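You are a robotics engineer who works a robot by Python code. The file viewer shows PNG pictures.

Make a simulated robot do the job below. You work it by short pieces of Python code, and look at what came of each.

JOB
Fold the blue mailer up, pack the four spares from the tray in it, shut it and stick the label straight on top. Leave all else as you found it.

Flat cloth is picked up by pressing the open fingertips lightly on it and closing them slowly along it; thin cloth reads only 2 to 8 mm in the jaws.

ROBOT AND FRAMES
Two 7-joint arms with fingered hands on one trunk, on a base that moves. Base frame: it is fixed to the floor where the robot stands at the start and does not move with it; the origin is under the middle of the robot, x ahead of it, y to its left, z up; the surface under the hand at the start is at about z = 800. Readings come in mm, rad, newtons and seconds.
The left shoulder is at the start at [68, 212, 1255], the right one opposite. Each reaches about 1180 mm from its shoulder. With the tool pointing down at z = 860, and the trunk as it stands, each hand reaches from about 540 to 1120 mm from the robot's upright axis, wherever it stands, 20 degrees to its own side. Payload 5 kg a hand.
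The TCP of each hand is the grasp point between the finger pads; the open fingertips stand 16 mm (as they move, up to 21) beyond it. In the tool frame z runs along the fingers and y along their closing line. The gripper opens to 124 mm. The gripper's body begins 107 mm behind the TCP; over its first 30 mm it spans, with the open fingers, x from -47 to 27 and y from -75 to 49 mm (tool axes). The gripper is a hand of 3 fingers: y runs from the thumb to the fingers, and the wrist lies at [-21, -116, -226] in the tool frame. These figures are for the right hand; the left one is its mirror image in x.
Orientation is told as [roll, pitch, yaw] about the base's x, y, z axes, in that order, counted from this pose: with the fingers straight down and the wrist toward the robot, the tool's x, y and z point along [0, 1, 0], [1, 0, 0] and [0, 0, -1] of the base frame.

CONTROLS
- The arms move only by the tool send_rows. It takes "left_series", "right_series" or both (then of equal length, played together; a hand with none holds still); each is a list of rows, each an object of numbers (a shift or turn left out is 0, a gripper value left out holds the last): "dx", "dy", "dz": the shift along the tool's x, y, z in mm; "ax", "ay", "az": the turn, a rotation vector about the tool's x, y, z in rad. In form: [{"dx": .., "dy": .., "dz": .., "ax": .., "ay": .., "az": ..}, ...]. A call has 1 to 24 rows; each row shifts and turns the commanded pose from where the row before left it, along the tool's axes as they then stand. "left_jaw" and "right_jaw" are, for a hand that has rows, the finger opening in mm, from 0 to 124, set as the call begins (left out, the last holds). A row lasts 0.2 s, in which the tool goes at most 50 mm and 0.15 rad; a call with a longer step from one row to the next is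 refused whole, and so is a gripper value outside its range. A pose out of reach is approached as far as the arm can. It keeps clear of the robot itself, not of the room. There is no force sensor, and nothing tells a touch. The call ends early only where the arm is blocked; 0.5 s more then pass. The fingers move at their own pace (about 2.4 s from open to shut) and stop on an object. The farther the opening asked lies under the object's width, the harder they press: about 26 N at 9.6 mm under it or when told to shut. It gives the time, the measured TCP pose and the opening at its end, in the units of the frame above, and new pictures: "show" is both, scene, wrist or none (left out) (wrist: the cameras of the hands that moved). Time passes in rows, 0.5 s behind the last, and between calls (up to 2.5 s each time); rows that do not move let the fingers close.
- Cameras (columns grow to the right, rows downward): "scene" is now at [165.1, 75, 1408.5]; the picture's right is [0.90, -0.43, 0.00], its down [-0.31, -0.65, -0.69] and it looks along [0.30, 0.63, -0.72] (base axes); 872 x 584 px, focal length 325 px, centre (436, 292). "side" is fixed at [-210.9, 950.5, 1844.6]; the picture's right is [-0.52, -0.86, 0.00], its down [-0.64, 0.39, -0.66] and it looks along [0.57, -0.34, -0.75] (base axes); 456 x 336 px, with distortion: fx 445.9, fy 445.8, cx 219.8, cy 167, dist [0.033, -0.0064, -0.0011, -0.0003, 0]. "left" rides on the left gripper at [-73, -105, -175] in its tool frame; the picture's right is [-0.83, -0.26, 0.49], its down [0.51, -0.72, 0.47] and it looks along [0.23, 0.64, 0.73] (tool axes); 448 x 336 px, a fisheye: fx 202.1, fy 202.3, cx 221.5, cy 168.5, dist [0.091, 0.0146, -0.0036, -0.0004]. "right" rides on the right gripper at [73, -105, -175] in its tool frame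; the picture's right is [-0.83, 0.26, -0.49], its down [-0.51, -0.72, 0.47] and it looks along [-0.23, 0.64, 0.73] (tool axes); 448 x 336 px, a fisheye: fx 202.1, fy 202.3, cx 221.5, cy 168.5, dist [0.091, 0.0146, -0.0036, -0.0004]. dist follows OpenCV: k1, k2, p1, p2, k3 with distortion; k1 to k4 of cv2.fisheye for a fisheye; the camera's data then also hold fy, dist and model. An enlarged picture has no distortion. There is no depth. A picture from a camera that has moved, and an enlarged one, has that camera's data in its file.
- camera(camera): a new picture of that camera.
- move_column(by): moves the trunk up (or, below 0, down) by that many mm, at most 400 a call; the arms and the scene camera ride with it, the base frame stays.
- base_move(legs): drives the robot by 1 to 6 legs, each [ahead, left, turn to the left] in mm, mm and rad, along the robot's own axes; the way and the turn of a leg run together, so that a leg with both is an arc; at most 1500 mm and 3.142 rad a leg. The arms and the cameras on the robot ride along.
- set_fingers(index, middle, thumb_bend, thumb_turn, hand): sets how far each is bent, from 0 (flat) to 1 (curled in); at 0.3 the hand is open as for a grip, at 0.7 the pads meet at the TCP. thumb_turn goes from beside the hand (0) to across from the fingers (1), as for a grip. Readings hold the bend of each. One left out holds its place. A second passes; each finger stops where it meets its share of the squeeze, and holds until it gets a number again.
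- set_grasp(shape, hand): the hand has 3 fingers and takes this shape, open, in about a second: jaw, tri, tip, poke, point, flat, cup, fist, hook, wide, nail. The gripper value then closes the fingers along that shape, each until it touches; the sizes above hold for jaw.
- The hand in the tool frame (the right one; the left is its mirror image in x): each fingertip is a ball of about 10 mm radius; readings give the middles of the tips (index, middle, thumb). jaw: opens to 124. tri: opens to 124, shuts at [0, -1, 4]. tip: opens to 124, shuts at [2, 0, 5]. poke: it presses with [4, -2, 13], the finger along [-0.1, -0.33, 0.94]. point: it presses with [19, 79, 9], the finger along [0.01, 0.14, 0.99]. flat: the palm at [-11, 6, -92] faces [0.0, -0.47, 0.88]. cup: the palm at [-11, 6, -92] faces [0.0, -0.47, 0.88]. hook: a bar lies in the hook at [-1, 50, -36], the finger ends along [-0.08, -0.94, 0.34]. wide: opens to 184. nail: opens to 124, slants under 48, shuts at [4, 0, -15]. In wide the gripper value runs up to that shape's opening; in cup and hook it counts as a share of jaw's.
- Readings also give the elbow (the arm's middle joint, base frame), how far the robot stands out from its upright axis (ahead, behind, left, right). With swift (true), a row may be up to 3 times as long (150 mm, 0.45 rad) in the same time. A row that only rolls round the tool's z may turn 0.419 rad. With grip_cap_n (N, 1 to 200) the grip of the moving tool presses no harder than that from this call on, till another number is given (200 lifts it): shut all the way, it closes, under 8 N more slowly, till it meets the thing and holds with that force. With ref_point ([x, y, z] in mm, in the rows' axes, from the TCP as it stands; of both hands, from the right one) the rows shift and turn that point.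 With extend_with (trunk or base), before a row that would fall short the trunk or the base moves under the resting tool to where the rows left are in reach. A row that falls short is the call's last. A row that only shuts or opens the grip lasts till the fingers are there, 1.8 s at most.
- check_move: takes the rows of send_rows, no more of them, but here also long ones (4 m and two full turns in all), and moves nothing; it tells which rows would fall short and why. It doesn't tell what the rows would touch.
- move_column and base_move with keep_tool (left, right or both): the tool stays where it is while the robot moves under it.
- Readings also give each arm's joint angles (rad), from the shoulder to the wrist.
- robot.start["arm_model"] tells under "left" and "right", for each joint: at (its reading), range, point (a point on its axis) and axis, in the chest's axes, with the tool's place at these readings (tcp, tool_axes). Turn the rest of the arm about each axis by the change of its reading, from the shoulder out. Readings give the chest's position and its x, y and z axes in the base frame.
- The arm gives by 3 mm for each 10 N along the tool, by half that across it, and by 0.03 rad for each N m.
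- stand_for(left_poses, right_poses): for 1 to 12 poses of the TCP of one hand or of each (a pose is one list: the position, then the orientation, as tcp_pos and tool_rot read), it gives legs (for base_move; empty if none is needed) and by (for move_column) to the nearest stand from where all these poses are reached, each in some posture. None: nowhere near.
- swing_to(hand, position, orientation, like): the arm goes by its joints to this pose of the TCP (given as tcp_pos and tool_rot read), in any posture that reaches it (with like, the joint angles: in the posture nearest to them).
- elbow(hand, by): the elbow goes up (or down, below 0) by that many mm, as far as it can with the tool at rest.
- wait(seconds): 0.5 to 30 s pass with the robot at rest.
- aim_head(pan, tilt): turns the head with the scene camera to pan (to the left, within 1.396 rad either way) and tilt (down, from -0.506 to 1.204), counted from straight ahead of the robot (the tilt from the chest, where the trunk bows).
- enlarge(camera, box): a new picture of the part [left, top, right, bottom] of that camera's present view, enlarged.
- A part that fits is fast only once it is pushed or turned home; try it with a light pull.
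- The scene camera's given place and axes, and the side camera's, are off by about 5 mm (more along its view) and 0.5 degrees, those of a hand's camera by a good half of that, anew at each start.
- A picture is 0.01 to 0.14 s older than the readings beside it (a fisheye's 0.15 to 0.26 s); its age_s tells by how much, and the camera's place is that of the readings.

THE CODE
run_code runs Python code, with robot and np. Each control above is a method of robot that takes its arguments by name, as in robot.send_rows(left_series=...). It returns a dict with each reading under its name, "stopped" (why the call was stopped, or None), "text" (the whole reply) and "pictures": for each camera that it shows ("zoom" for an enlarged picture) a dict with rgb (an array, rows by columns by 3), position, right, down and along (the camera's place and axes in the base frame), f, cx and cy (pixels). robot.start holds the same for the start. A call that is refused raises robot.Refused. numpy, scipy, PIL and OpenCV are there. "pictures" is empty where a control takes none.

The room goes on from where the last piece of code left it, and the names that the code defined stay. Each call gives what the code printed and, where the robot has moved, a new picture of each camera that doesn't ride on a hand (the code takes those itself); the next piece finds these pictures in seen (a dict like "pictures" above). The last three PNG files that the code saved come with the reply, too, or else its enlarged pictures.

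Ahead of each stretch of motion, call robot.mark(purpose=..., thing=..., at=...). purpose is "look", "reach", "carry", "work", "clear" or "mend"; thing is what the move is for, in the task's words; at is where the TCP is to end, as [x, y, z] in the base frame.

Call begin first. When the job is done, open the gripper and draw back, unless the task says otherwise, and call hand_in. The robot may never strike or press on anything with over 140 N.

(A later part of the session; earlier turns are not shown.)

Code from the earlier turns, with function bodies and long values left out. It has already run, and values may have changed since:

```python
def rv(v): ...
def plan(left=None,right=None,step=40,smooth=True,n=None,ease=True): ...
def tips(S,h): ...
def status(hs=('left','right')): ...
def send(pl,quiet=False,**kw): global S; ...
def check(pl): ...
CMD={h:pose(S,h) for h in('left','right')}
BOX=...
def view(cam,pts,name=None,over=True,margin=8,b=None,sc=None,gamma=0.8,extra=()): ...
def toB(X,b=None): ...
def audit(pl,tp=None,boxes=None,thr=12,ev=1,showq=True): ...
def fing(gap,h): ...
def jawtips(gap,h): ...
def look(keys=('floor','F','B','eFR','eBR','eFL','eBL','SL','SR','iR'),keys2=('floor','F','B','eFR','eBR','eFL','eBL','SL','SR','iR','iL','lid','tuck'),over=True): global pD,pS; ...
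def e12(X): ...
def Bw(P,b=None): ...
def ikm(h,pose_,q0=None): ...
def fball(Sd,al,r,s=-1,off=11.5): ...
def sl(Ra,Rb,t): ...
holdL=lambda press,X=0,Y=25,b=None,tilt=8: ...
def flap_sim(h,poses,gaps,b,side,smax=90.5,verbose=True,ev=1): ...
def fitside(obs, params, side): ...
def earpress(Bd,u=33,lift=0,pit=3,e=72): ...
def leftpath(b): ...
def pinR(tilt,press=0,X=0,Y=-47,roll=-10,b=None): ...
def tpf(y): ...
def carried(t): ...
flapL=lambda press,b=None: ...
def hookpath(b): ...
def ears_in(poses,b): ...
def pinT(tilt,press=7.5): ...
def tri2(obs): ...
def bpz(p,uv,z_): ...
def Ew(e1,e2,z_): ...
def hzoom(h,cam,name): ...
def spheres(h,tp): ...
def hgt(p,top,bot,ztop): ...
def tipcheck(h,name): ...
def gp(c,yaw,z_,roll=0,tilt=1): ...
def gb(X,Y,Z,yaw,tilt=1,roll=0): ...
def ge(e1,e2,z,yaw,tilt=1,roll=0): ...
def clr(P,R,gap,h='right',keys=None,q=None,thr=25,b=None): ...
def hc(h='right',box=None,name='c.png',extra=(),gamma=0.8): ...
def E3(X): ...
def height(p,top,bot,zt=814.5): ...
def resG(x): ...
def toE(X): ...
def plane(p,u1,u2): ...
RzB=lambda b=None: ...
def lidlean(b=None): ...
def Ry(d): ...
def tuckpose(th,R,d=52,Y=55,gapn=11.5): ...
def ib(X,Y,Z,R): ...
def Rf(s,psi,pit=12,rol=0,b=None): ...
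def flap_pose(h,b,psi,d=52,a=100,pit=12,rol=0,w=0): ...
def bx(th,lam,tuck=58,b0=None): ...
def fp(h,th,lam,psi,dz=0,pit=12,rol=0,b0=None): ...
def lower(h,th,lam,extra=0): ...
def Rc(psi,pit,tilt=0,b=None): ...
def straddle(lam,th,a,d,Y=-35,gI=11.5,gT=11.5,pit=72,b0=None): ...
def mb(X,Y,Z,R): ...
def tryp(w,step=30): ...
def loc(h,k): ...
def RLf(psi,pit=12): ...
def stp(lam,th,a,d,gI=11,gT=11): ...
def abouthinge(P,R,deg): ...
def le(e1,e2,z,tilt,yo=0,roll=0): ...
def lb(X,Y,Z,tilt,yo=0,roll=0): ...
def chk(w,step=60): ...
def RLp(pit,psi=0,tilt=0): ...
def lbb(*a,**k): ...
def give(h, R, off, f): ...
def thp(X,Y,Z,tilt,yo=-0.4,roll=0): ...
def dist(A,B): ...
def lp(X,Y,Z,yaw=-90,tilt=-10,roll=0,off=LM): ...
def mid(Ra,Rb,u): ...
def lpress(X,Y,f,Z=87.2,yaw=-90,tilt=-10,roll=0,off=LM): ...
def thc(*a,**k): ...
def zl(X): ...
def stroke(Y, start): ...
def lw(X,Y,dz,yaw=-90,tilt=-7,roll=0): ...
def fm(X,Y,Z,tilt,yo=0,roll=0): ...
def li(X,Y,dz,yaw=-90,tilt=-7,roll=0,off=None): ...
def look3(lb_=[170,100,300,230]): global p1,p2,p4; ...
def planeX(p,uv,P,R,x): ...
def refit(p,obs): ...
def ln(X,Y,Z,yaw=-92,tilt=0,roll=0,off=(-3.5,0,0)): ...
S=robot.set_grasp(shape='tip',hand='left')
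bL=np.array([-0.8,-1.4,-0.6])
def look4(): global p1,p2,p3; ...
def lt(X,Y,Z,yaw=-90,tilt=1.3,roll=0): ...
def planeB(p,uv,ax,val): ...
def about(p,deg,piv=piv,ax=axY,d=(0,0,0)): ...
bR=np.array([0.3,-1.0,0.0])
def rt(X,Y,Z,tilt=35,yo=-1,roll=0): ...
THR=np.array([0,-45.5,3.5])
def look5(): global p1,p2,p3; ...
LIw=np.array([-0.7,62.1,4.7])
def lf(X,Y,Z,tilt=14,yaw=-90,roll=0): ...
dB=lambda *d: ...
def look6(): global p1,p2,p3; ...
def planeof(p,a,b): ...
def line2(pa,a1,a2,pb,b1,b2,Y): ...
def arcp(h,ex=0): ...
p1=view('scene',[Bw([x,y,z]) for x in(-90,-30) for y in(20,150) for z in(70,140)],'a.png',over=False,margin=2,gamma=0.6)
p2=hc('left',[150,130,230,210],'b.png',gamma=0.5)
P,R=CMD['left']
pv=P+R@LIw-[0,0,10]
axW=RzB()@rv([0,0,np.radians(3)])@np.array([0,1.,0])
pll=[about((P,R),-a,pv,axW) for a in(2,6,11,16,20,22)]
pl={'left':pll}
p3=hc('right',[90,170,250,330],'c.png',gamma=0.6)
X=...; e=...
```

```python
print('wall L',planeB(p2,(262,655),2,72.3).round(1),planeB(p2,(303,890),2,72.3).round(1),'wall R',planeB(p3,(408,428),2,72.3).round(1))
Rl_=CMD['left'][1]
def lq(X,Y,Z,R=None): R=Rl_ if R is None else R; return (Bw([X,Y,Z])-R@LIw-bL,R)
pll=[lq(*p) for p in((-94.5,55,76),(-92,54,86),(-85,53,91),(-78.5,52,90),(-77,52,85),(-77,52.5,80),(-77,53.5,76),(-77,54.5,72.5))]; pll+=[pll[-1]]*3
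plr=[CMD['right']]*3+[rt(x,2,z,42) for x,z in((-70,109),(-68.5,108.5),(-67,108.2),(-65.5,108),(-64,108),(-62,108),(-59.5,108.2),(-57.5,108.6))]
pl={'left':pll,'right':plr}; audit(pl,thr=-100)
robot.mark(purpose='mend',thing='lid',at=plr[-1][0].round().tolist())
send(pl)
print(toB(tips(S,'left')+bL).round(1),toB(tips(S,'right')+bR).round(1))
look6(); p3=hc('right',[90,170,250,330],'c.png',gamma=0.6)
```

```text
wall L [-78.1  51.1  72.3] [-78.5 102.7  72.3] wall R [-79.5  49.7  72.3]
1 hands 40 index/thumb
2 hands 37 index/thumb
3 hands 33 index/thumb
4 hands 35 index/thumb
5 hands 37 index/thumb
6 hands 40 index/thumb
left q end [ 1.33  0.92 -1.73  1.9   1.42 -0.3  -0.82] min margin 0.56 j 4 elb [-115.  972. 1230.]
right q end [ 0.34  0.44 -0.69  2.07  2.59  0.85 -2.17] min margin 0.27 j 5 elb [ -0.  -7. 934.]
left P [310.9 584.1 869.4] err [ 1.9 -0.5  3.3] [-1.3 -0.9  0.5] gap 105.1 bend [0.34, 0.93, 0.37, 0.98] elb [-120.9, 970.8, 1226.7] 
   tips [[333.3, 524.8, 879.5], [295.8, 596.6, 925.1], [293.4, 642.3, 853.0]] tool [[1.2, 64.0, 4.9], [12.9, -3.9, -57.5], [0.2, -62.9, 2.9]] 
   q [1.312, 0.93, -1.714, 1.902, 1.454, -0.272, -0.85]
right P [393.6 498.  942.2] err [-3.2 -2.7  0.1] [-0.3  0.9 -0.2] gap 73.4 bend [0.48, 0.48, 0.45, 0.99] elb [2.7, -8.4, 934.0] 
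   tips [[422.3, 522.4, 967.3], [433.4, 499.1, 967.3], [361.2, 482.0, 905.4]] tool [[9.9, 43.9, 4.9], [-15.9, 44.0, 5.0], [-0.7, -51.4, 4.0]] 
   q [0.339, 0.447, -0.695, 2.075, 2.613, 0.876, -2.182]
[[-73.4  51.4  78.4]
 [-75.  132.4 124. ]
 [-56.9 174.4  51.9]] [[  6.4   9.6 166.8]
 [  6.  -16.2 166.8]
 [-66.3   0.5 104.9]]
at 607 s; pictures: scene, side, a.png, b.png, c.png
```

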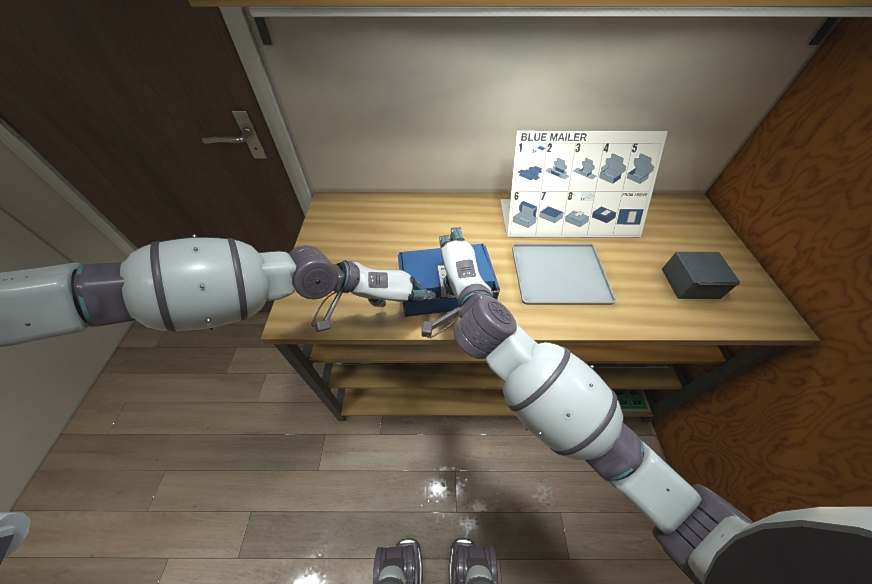

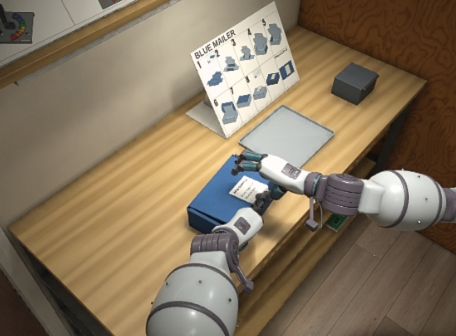

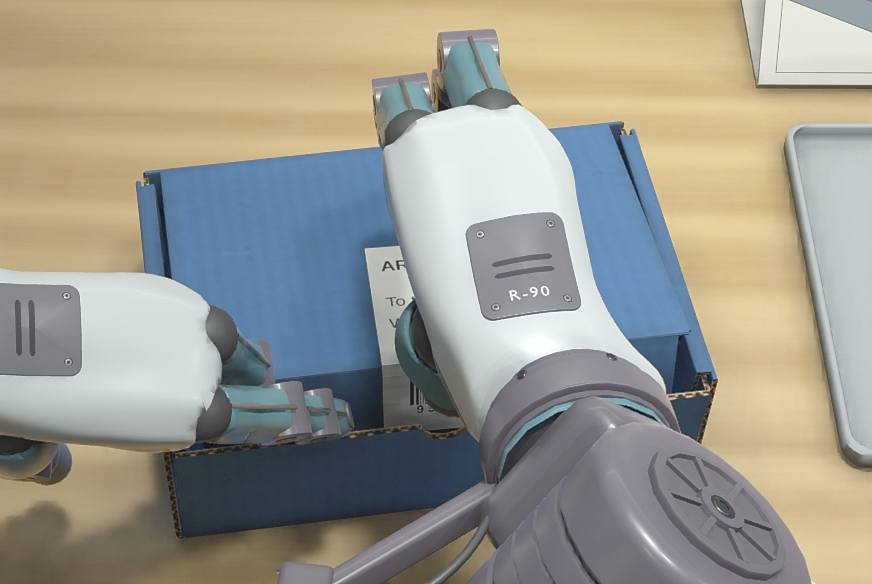

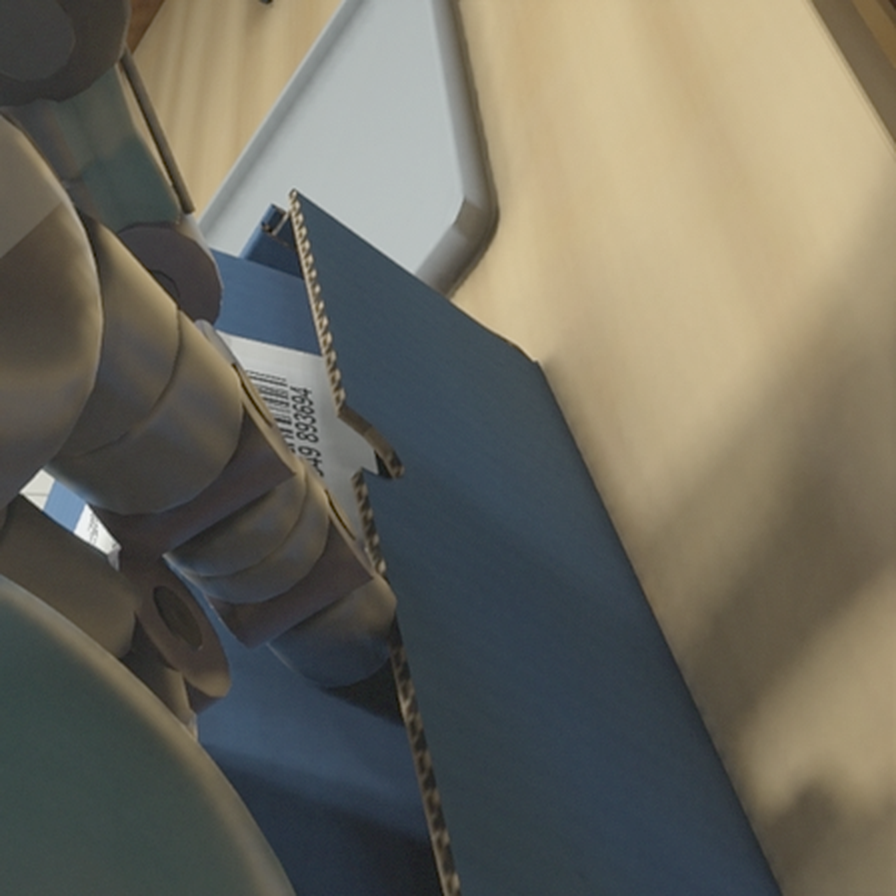

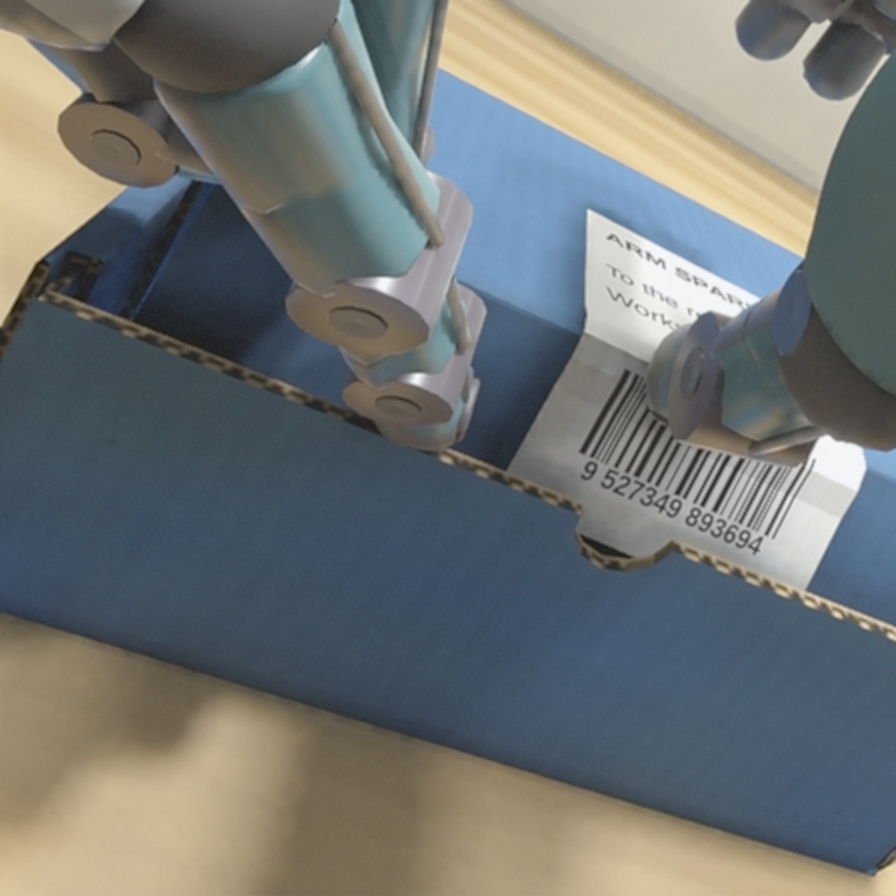

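```python
P,R=CMD['left']; L1_=(P+dB(-0.8,0.5,-1.5),R)
sag=lambda h:152-np.sqrt(152**2-h*h)
def arcp(h,ex=0): return rt(-57.5+sag(h)-sag(26.6)+ex,2,82+h,42)
plr=[arcp(h,e) for h,e in((28.5,-0.2),(31.5,-0.5),(35,-0.8),(39,-1),(42.5,-1.2),(45,-1.3),(46,-1.4))]
robot.mark(purpose='mend',thing='lid',at=plr[-1][0].round().tolist())
send({'left':[L1_]*len(plr),'right':plr})
print(toB(tips(S,'left')+bL).round(1),toB(tips(S,'right')+bR).round(1))
look6(); p3=hc('right',[90,170,250,330],'c.png',gamma=0.6)
```

```text
left P [311.3 583.1 871.7] err [ 3.3 -1.6  7.1] [-1.7 -1.4  1. ] gap 101.7 bend [0.36, 0.93, 0.37, 0.98] elb [-123.5, 970.8, 1225.1] 
   tips [[332.2, 526.2, 882.5], [295.7, 595.9, 927.2], [293.4, 641.1, 854.8]] tool [[0.4, 61.5, 3.8], [12.9, -3.9, -57.5], [0.2, -62.9, 2.9]] 
   q [1.306, 0.934, -1.709, 1.906, 1.429, -0.26, -0.829]
right P [395.8 499.2 959.9] err [-4.  -3.  -1.6] [-0.3  0.5 -0.3] gap 68.8 bend [0.48, 0.48, 0.48, 1.0] elb [11.5, -6.6, 937.4] 
   tips [[424.3, 523.5, 985.3], [435.4, 500.2, 985.3], [367.2, 485.5, 927.8]] tool [[9.9, 43.9, 4.9], [-15.9, 44.0, 5.0], [-0.2, -45.0, 3.1]] 
   q [0.36, 0.449, -0.693, 2.098, 2.639, 0.902, -2.204]
[[-73.8  53.1  81.4]
 [-75.5 131.8 126.1]
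 [-57.4 173.3  53.7]] [[  8.8   9.7 184.8]
 [  8.3 -16.1 184.8]
 [-59.3   1.  127.3]]
at 609 s; pictures: scene, side, a.png, b.png, c.png
```

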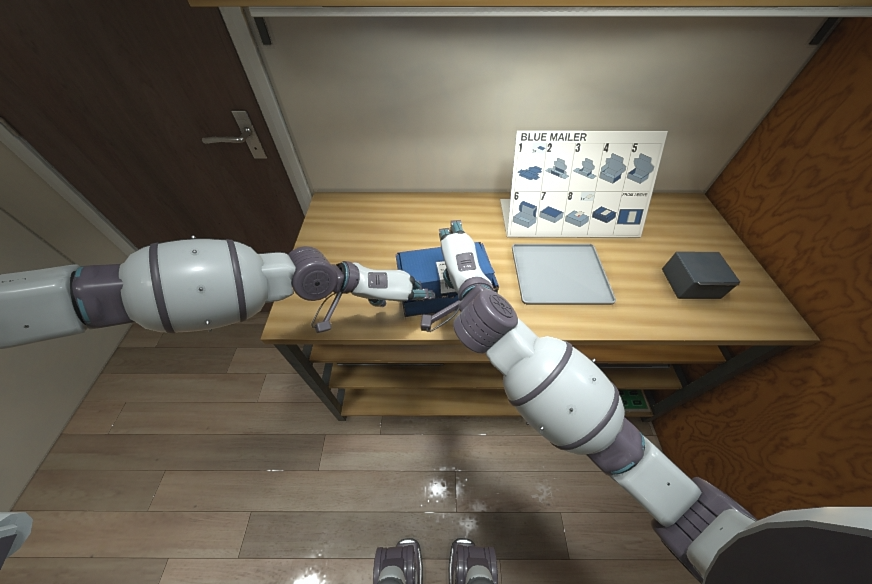

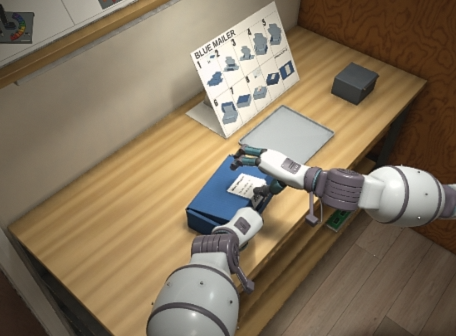

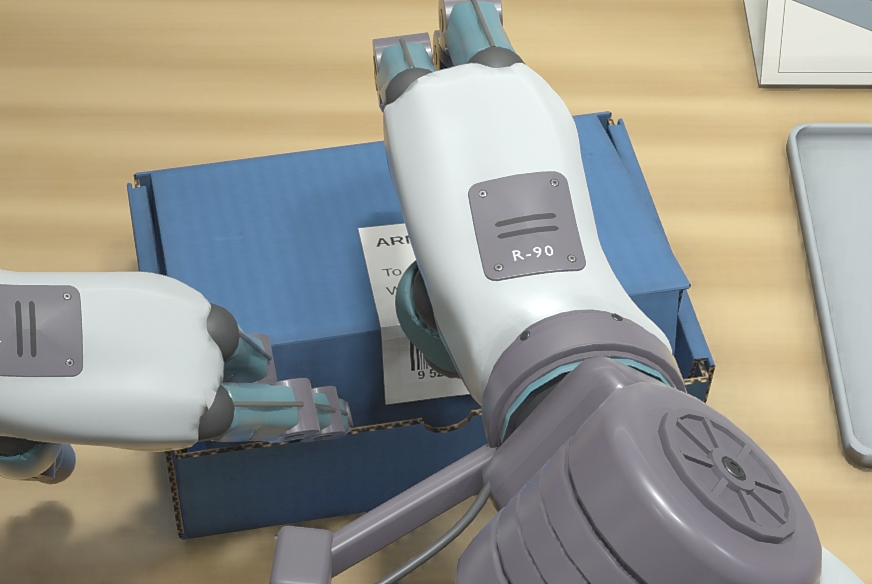

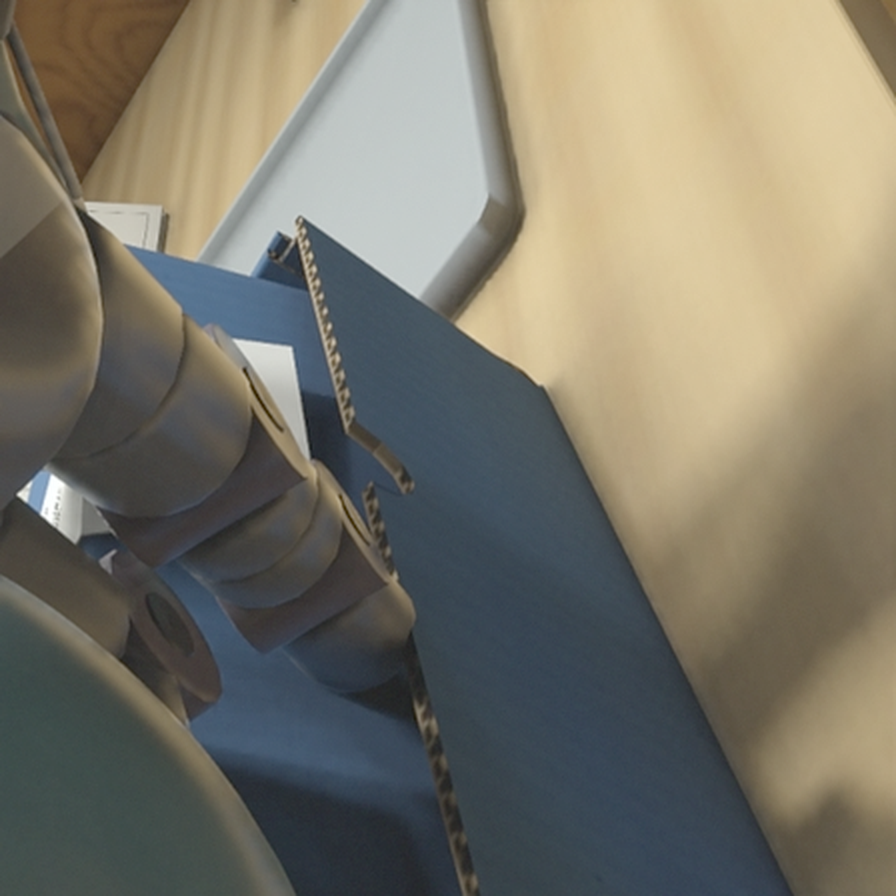

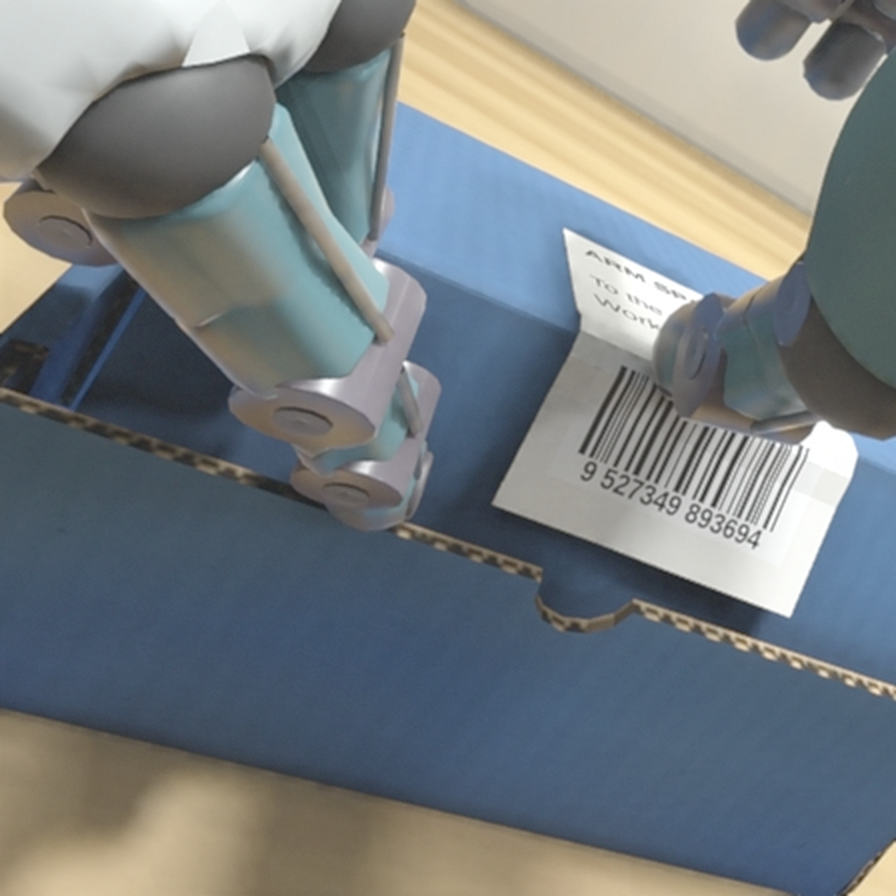

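```python
LP=[Bw([x,y,z]) for x in(-90,30) for y in(-60,40) for z in(75,130)]
p1=view('scene',LP,'a.png',over=False,margin=2,gamma=0.7); p4=view('side',LP,'b.png',over=False,margin=3,gamma=0.7); p3=hc('right',[170,200,250,305],'c.png',gamma=0.6)
```

```text
at 609 s; pictures: a.png, b.png, c.png
```

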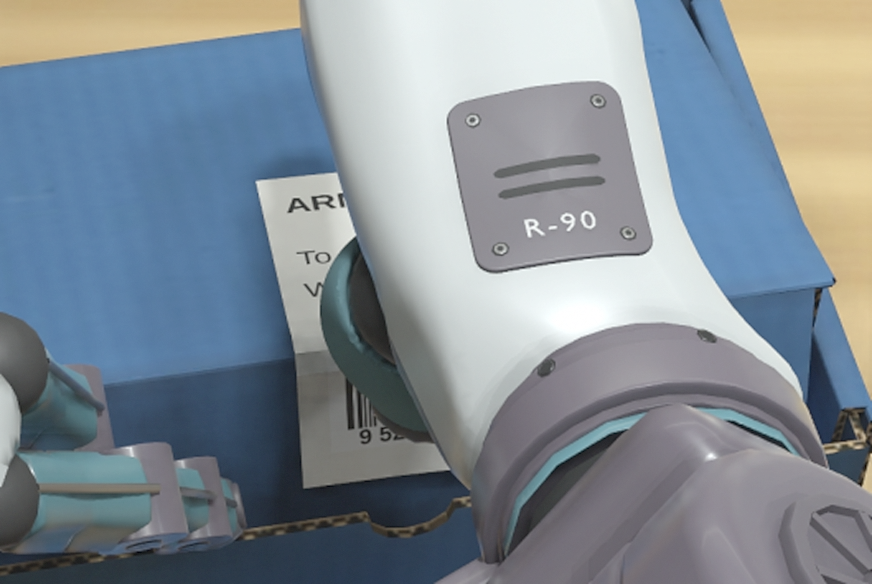

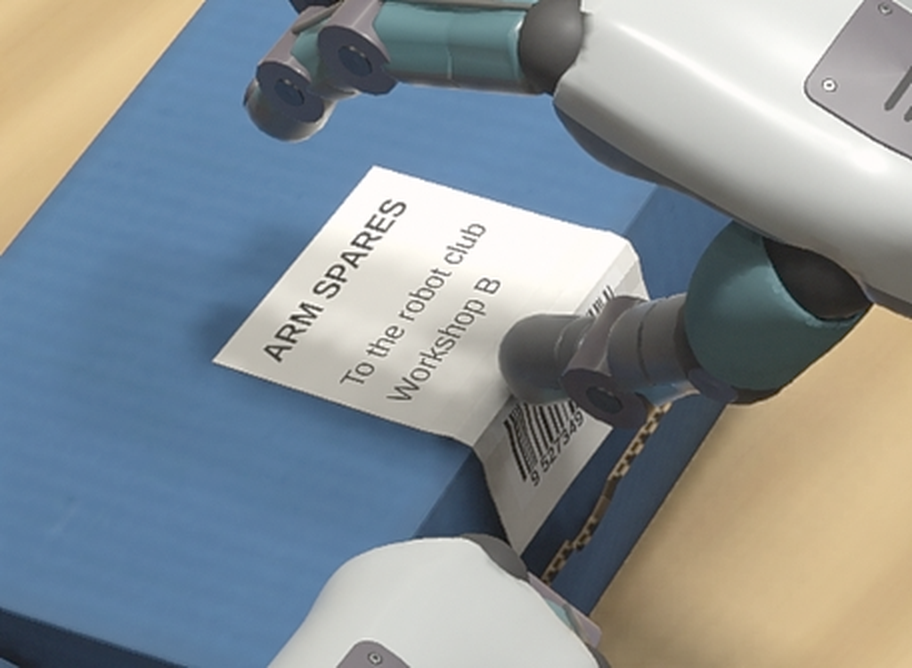

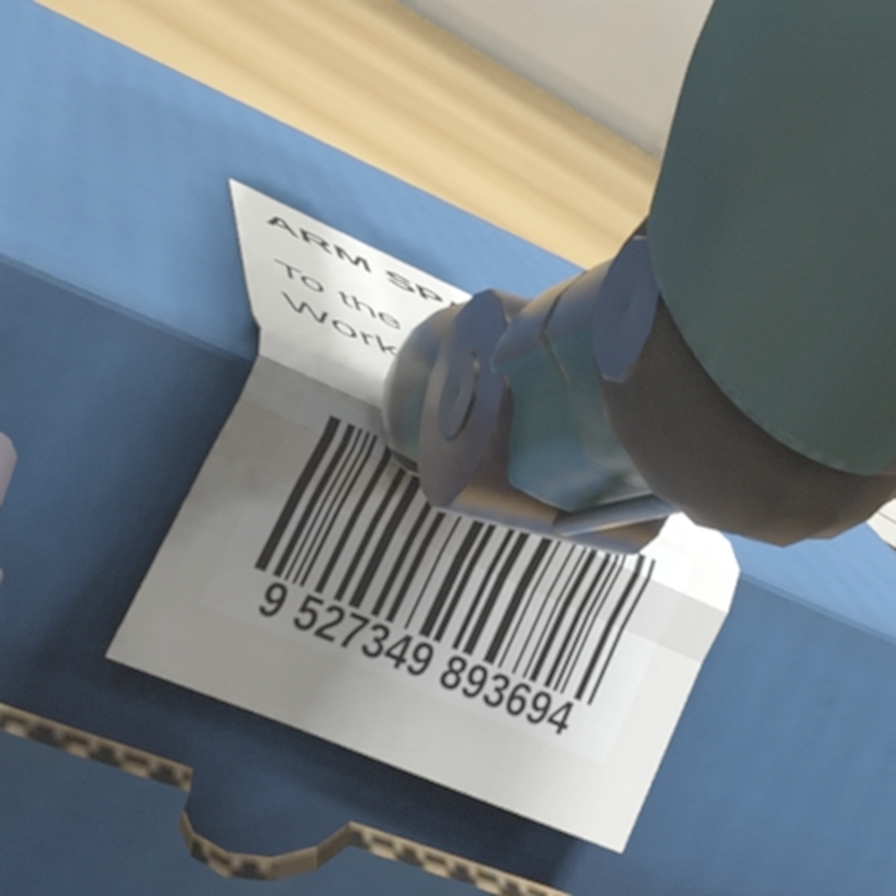

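```python
p5=view('scene',[Bw([x,y,z]) for x in(-90,100) for y in(-135,135) for z in(0,130)],'a.png',over=False,margin=3,gamma=0.7)
refit(p5,{'BLs':(127,184),'BRs':(622,119),'FRs':(715,366),'FLb':(181,540),'FLs':(164,452)})
for nm,ob in(('farL',[(p1,(256,180)),(p4,(212,361)),(p3,(229,179))]),('farL sr',[(p1,(256,180)),(p3,(229,179))]),('farL ss',[(p1,(256,180)),(p4,(212,361))]),('foldL',[(p1,(296,355)),(p4,(472,446)),(p3,(258,355))]),('foldL ss',[(p1,(296,355)),(p4,(472,446))]),('foldL sr',[(p1,(296,355)),(p3,(258,355))]),('endL sr',[(p1,(304,488)),(p3,(106,657))]),('foldR',[(p4,(629,240)),(p3,(740,572))]),('endR',[(p2,(293,345)),(p3,(623,853))])):
    X,e=tri2(ob); print(nm,toB(X).round(1),round(e,1))
print('notchL',planeB(p3,(190,780),0,-82).round(1),planeB(p3,(190,780),1,11.5).round(1),'endL',planeB(p3,(106,657),1,27.5).round(1),'foldL',planeB(p3,(258,355),1,27).round(1),'farL',planeB(p3,(229,179),1,22.5).round(1))
print(toB(tips(S,'left')+bL).round(1),toB(tips(S,'right')+bR).round(1))
```

```text
BOX [422.6 513.8] 28.63 res 2.7
farL [17.5 22.5 95.6] 1.1
farL sr [20.4 22.1 93.2] 0.4
farL ss [17.  22.4 96.8] 0.0
foldL [-56.7  26.6 114.2] 1.2
foldL ss [-57.2  26.5 115.5] 0.1
foldL sr [-53.9  26.1 111.5] 0.3
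endL sr [-66.7  25.9  73.5] 0.0
foldR [-60. -51. 114.] 0.7
endR [-75.1 -48.3  80.4] 1.1
notchL [-82.   14.5  76. ] [-76.3  11.5  70.1] endL [-70.7  27.5  77.3] foldL [-55.3  27.  112.5] farL [20.5 22.5 93.3]
[[-74.8  53.3  81.4]
 [-73.5 132.  126.1]
 [-53.8 172.7  53.7]] [[  5.9   6.7 184.8]
 [  4.5 -19.1 184.8]
 [-62.4   0.7 127.3]]
at 609 s; pictures: a.png
```

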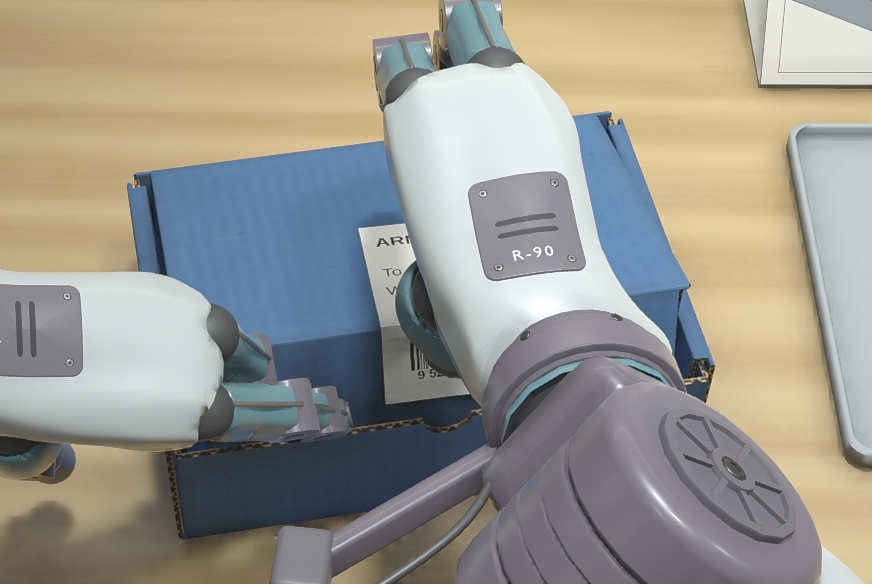

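```python
P,R=CMD['right']
print(toB(P+R@THR+bR).round(1))
pl1=[(P+dB(*d),R) for d in((0.3,0,2),(1.0,0,5),(1.6,0,7.5),(1.0,0,8.3),(-3,0,8.3))]
CMDs=dict(CMD); CMD['right']=pl1[-1]
THR=np.array([0,-45.5,3.5])
W=[rt(-76,1,134,44),rt(-100,1,115,56),rt(-106,1,88,72),rt(-98,1,76,80)]
pl2=plan(right=W,n=10); CMD.update(CMDs)
pl={'right':pl1+pl2['right']}; check(pl)
BX=dict(BOX); BX.update(lid=70,z=797.6,B=85,tuck=92)
audit(pl,boxes=[BX]*len(pl['right']),thr=6)
```

```text
[-57.2   1.5 128. ]
15 rows: every row is in reach
right fingertips at the last pose, as now bent (base frame): [[347.0, 484.0, 965.0], [359.0, 462.0, 965.0], [337.0, 468.0, 877.0]]
0 l F -8 index; l tuck -9 index; r lid -6 thumb; r tuck -10 thumb
1 l F -8 index; l tuck -9 index; r lid -9 thumb; r tuck -9 thumb
2 l F -8 index; l tuck -9 index; r lid -9 thumb; r tuck -9 thumb
3 l F -8 index; l tuck -9 index; r lid -8 thumb; r tuck -8 thumb
4 l F -8 index; l tuck -9 index; r lid -4 thumb; r tuck -4 thumb
5 l F -8 index; l tuck -9 index; r lid 5 thumb; r tuck 4 thumb
6 l F -8 index; l tuck -9 index
7 l F -8 index; l tuck -9 index
8 l F -8 index; l tuck -9 index
9 l F -8 index; l tuck -9 index
10 l F -8 index; l tuck -9 index
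11 l F -8 index; l tuck -9 index
12 l F -8 index; l tuck -9 index
13 hands 39 index/thumb; l F -8 index; l tuck -9 index
14 hands 38 index/thumb; l F -8 index; l tuck -9 index
right q end [ 0.11  0.43 -0.69  1.81  1.02  0.77 -0.85] min margin 0.21 j 5 elb [-96. -31. 920.]
at 609 s; pictures: scene, side
```

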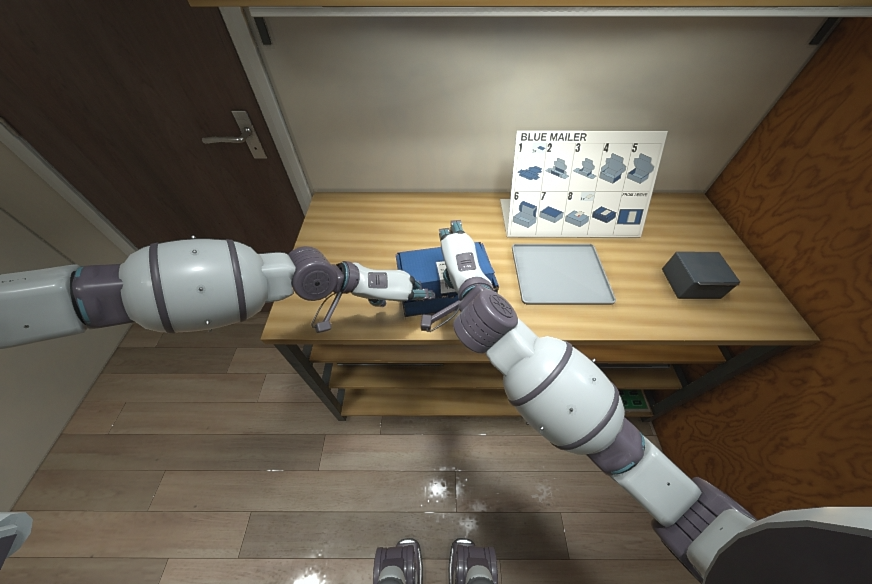

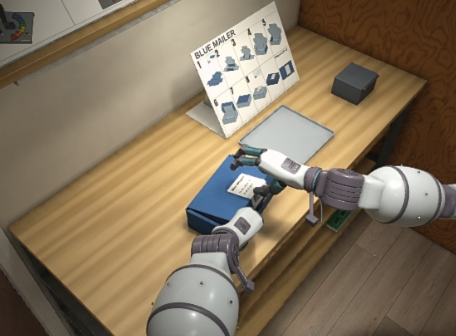

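```python
CMDs=dict(CMD); CMD['right']=pl1[-1]
W=[rt(-80,1,137,44),rt(-110,1,122,56),rt(-114,1,92,71),rt(-102,1,76,80)]
pl2=plan(right=W,n=10); CMD.update(CMDs)
pl={'right':pl1+pl2['right']}
robot.mark(purpose='mend',thing='label',at=W[-1][0].round().tolist())
send(pl); status(('left',))
print(toB(tips(S,'left')+bL).round(1),toB(tips(S,'right')+bR).round(1))
def look7():
    global p1,p2,p3,p4
    p1=view('scene',[Bw([x,y,z]) for x in(-90,100) for y in(-135,135) for z in(0,130)],'a.png',over=False,margin=3,gamma=0.7)
    p4=view('side',[Bw([x,y,z]) for x in(-110,30) for y in(-60,40) for z in(70,130)],'b.png',over=False,margin=3,gamma=0.7); p3=hc('right',[140,130,290,300],'c.png',gamma=0.6)
look7()
```

```text
right P [333.7 468.8 924.3] err [-2.6 -0.1  2.4] [ 0.   0.1 -0.2] gap 65.8 bend [0.47, 0.47, 0.49, 1.0] elb [-96.0, -35.9, 922.5] 
   tips [[340.3, 483.3, 966.7], [352.2, 460.5, 966.7], [331.2, 468.0, 884.9]] tool [[9.9, 43.9, 4.9], [-15.9, 44.0, 5.0], [0.4, -39.3, 4.3]] 
   q [0.11, 0.443, -0.703, 1.831, 1.038, 0.791, -0.869]
left P [307.2 584.9 865.9] err [-0.8  0.2  1.3] [-0.7 -0.6  0.1] gap 105.5 bend [0.35, 0.93, 0.37, 0.98] elb [-117.2, 973.9, 1228.2] 
   tips [[328.0, 528.1, 873.4], [292.5, 597.0, 921.8], [290.0, 643.4, 850.2]] tool [[0.4, 60.7, 6.0], [12.9, -3.9, -57.5], [0.2, -62.9, 2.9]] 
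   q [1.326, 0.929, -1.737, 1.904, 1.447, -0.274, -0.846]
[[-77.6  57.   72.3]
 [-75.7 134.5 120.7]
 [-55.7 176.4  49.1]] [[ -87.1   11.7  166.2]
 [ -87.6  -14.1  166.2]
 [-102.5    2.6   84.4]]
at 613 s; pictures: scene, side, a.png, b.png, c.png
```

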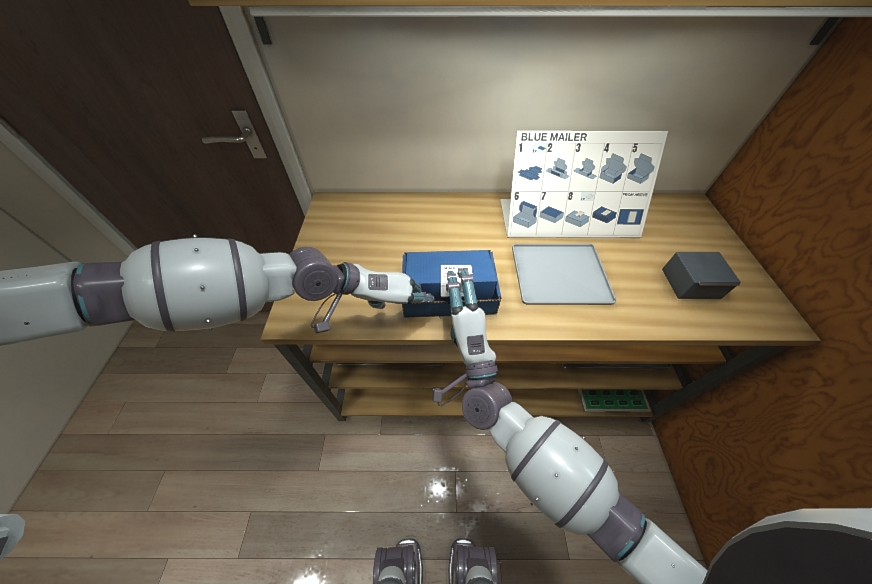

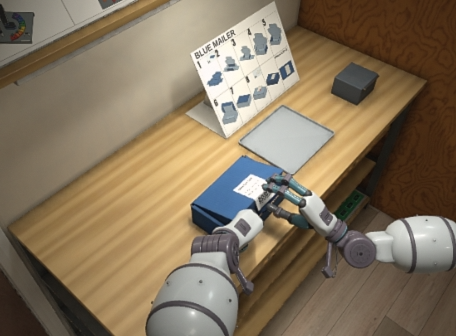

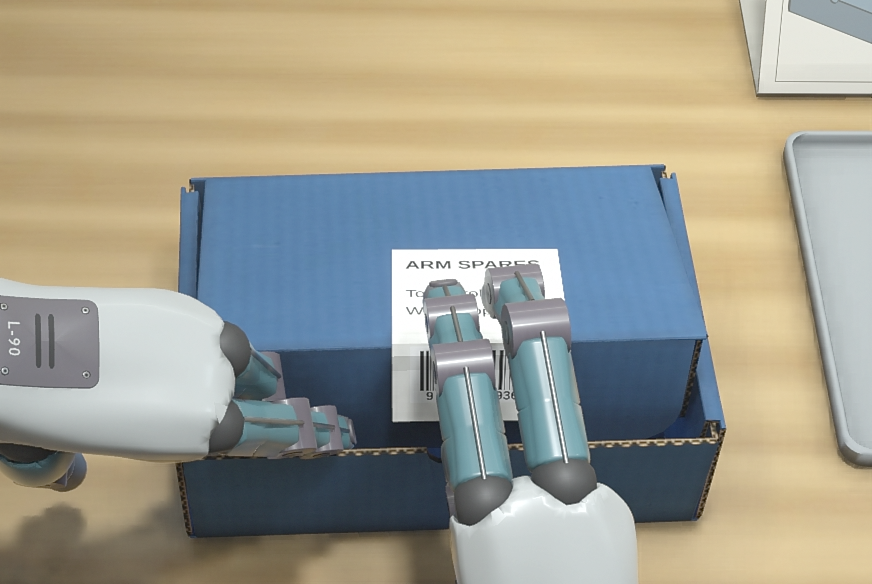

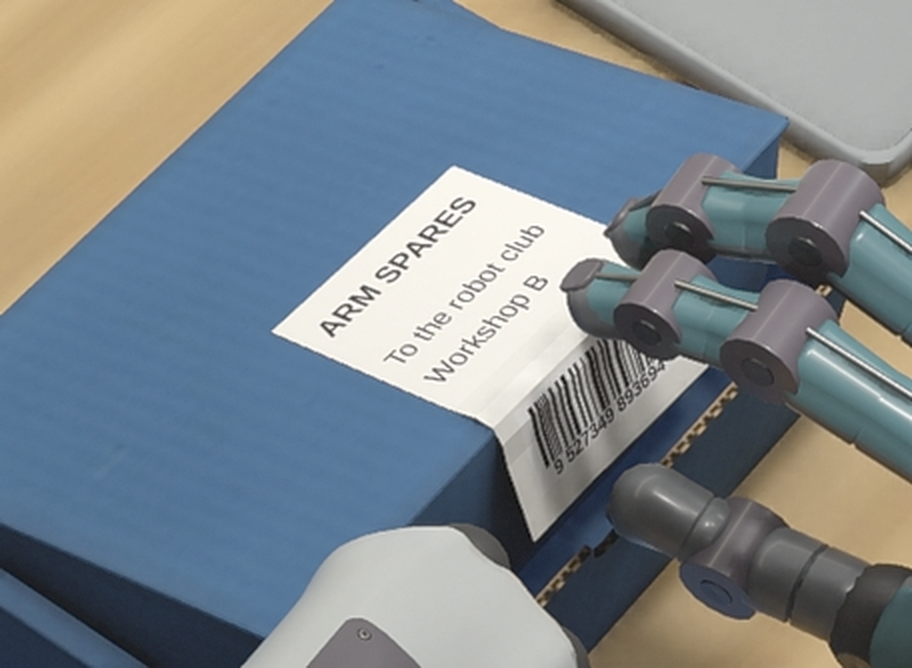

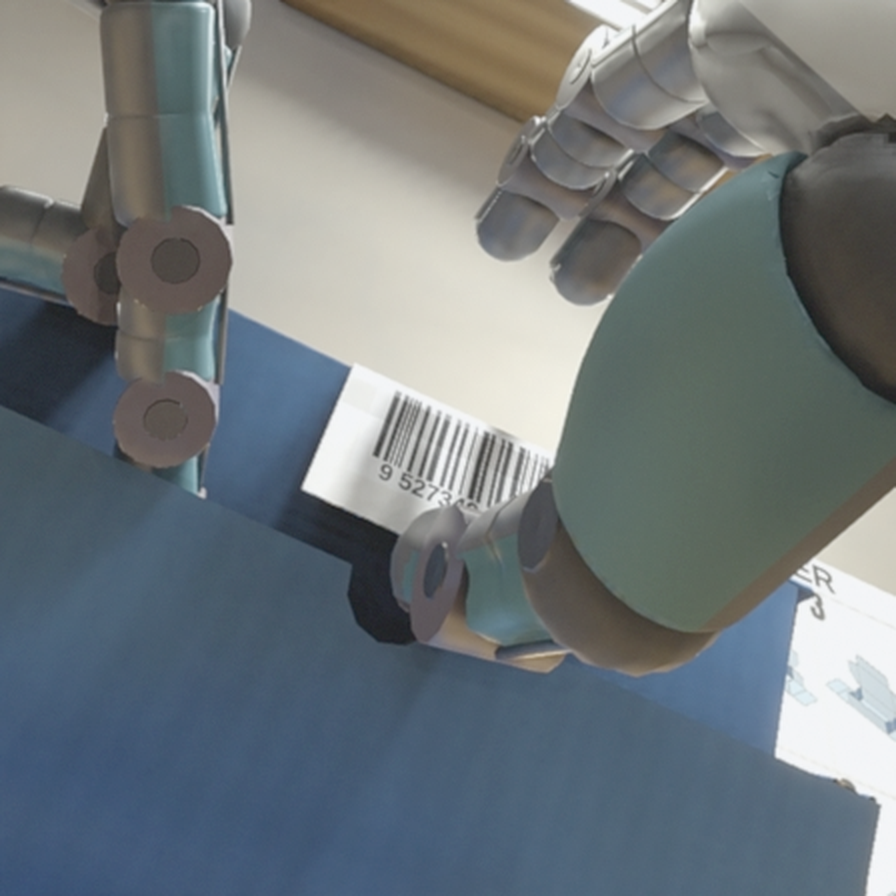

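```python
refit(p1,{'BLs':(181,187),'BRs':(678,174),'FRs':(726,430),'FLb':(191,537),'FRb':(700,519)})
print(toB(tips(S,'left')+bL).round(1),toB(tips(S,'right')+bR).round(1))
for nm,ob in(('farL',[(p1,(392,249)),(p4,(272,330))]),('farR',[(p1,(557,249)),(p4,(454,166))]),('foldL',[(p1,(391,345)),(p4,(494,428)),(p3,(354,365))]),('endL',[(p1,(392,421)),(p4,(532,541)),(p3,(302,488))]),('endL sr',[(p4,(532,541)),(p3,(302,488))]),('lidFR',[(p1,(707,336)),(p4,(789,121)),(p3,(812,590))]),('notchL',[(p4,(588,547)),(p3,(352,563))])):
    X,e=tri2(ob); print(nm,toB(X).round(1),round(e,1))
print('wall scene',toB(bpz(p1,(380,451),877)).round(1),toB(bpz(p1,(650,441),877)).round(1))
p2=hc('left',[170,100,270,200],'b.png',gamma=0.6)
```

```text
BOX [410.7 498.9] 20.34 res 1.7
[[-68.6  55.1  72.3]
 [-78.  132.1 120.7]
 [-64.2 176.5  49.1]] [[-71.5   8.9 166.2]
 [-68.3 -16.7 166.2]
 [-85.4  -2.3  84.4]]
farL [ 16.3  23.6 100.4] 0.1
farR [ 12.4 -52.5 101.1] 0.0
foldL [-55.6  28.  119.3] 2.2
endL [-71.1  28.4  85. ] 2.1
endL sr [-71.4  28.8  85. ] 1.8
lidFR [ -55.6 -108.4  118.4] 1.9
notchL [-79.9  14.1  74.3] 1.6
wall scene [-80.8  33.6  76.5] [-80.4 -86.1  76.5]
at 613 s; pictures: b.png
```

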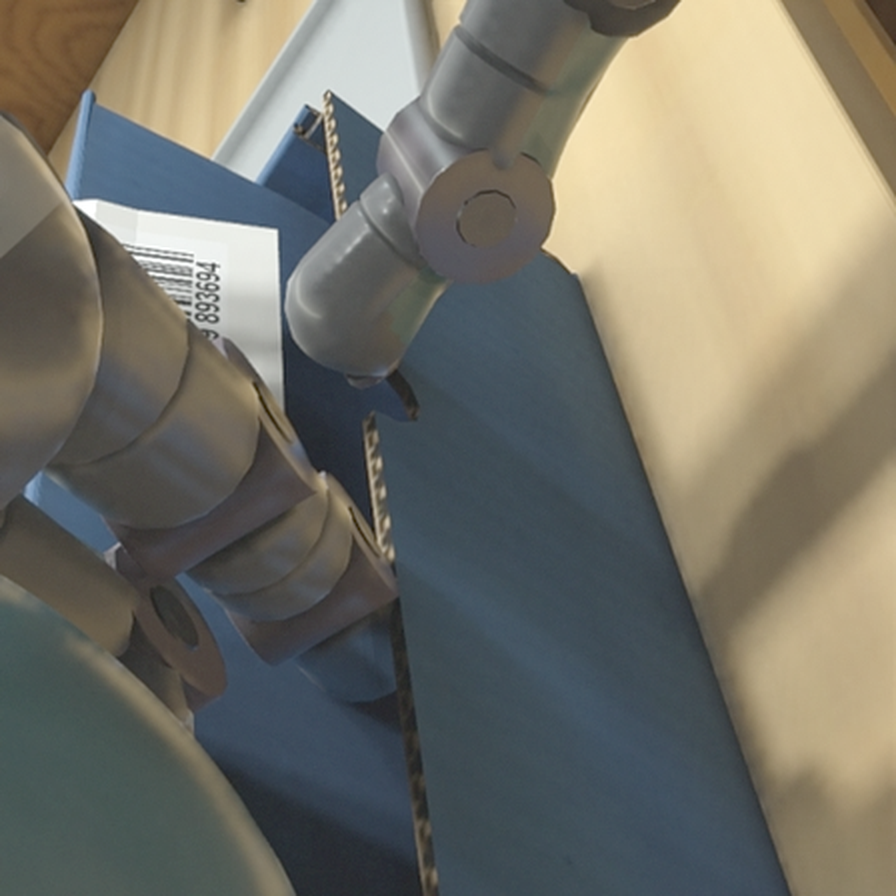

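```python
P,R=CMD['left']
W=[rt(-87,-2,88,79,5),rt(-92,-20,101,77,2),rt(-88,-55,110,74,-1),rt(-76,-66,113,72,-1.5),rt(-69,-66,113,72,-1.5)]
plr=plan(right=W,n=9)['right']
pll=[(P+dB(*d),R) for d in((0,0,-2),(0,0.3,-5),(0,1,-8),(0,1.8,-11))]
plr=[CMD['right']]*2+plr; pll+=[pll[-1]]*(len(plr)-len(pll))
pl={'left':pll,'right':plr}; check(pl)
robot.mark(purpose='mend',thing='lid',at=plr[-1][0].round().tolist())
send(pl)
print(toB(tips(S,'left')+bL).round(1),toB(tips(S,'right')+bR).round(1))
look7(); p2=hc('left',[150,80,270,200],'b.png',gamma=0.6); p3=hc('right',[90,130,250,310],'c.png',gamma=0.6)
```

```text
11 rows: every row is in reach
left fingertips at the last pose, as now bent (base frame): [[328.0, 528.0, 859.0], [293.0, 598.0, 908.0], [290.0, 645.0, 838.0]]
right fingertips at the last pose, as now bent (base frame): [[394.0, 431.0, 998.0], [402.0, 407.0, 998.0], [371.0, 414.0, 919.0]]
left P [310.  584.9 860.1] err [ 2.6 -1.4  6.5] [-1.6 -1.3  0.7] gap 103.9 bend [0.35, 0.93, 0.37, 0.98] elb [-119.3, 975.9, 1225.5] 
   tips [[331.4, 527.2, 869.6], [294.3, 597.8, 915.3], [292.5, 643.0, 843.3]] tool [[0.4, 62.0, 5.3], [12.6, -4.2, -57.3], [0.2, -62.9, 2.9]] 
   q [1.309, 0.929, -1.733, 1.894, 1.456, -0.244, -0.866]
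right P [379.9 417.  957.9] err [ 1.1 -0.4  0. ] [ 0.  -0.1  0. ] gap 70.1 bend [0.47, 0.47, 0.47, 1.0] elb [-142.1, -15.0, 911.7] 
   tips [[393.9, 432.3, 998.2], [402.3, 407.9, 998.2], [368.5, 412.9, 913.2]] tool [[9.9, 43.9, 4.9], [-15.9, 44.0, 5.0], [-0.2, -46.3, 2.2]] 
   q [0.017, 0.358, -0.473, 1.981, 1.332, 0.583, -1.215]
[[-65.8  53.2  68.5]
 [-76.  132.3 114.2]
 [-62.  175.2  42.2]] [[-39.  -57.6 197.7]
 [-39.6 -83.4 197.7]
 [-69.6 -67.  112.7]]
at 616 s; pictures: scene, side, a.png, b.png, c.png
```

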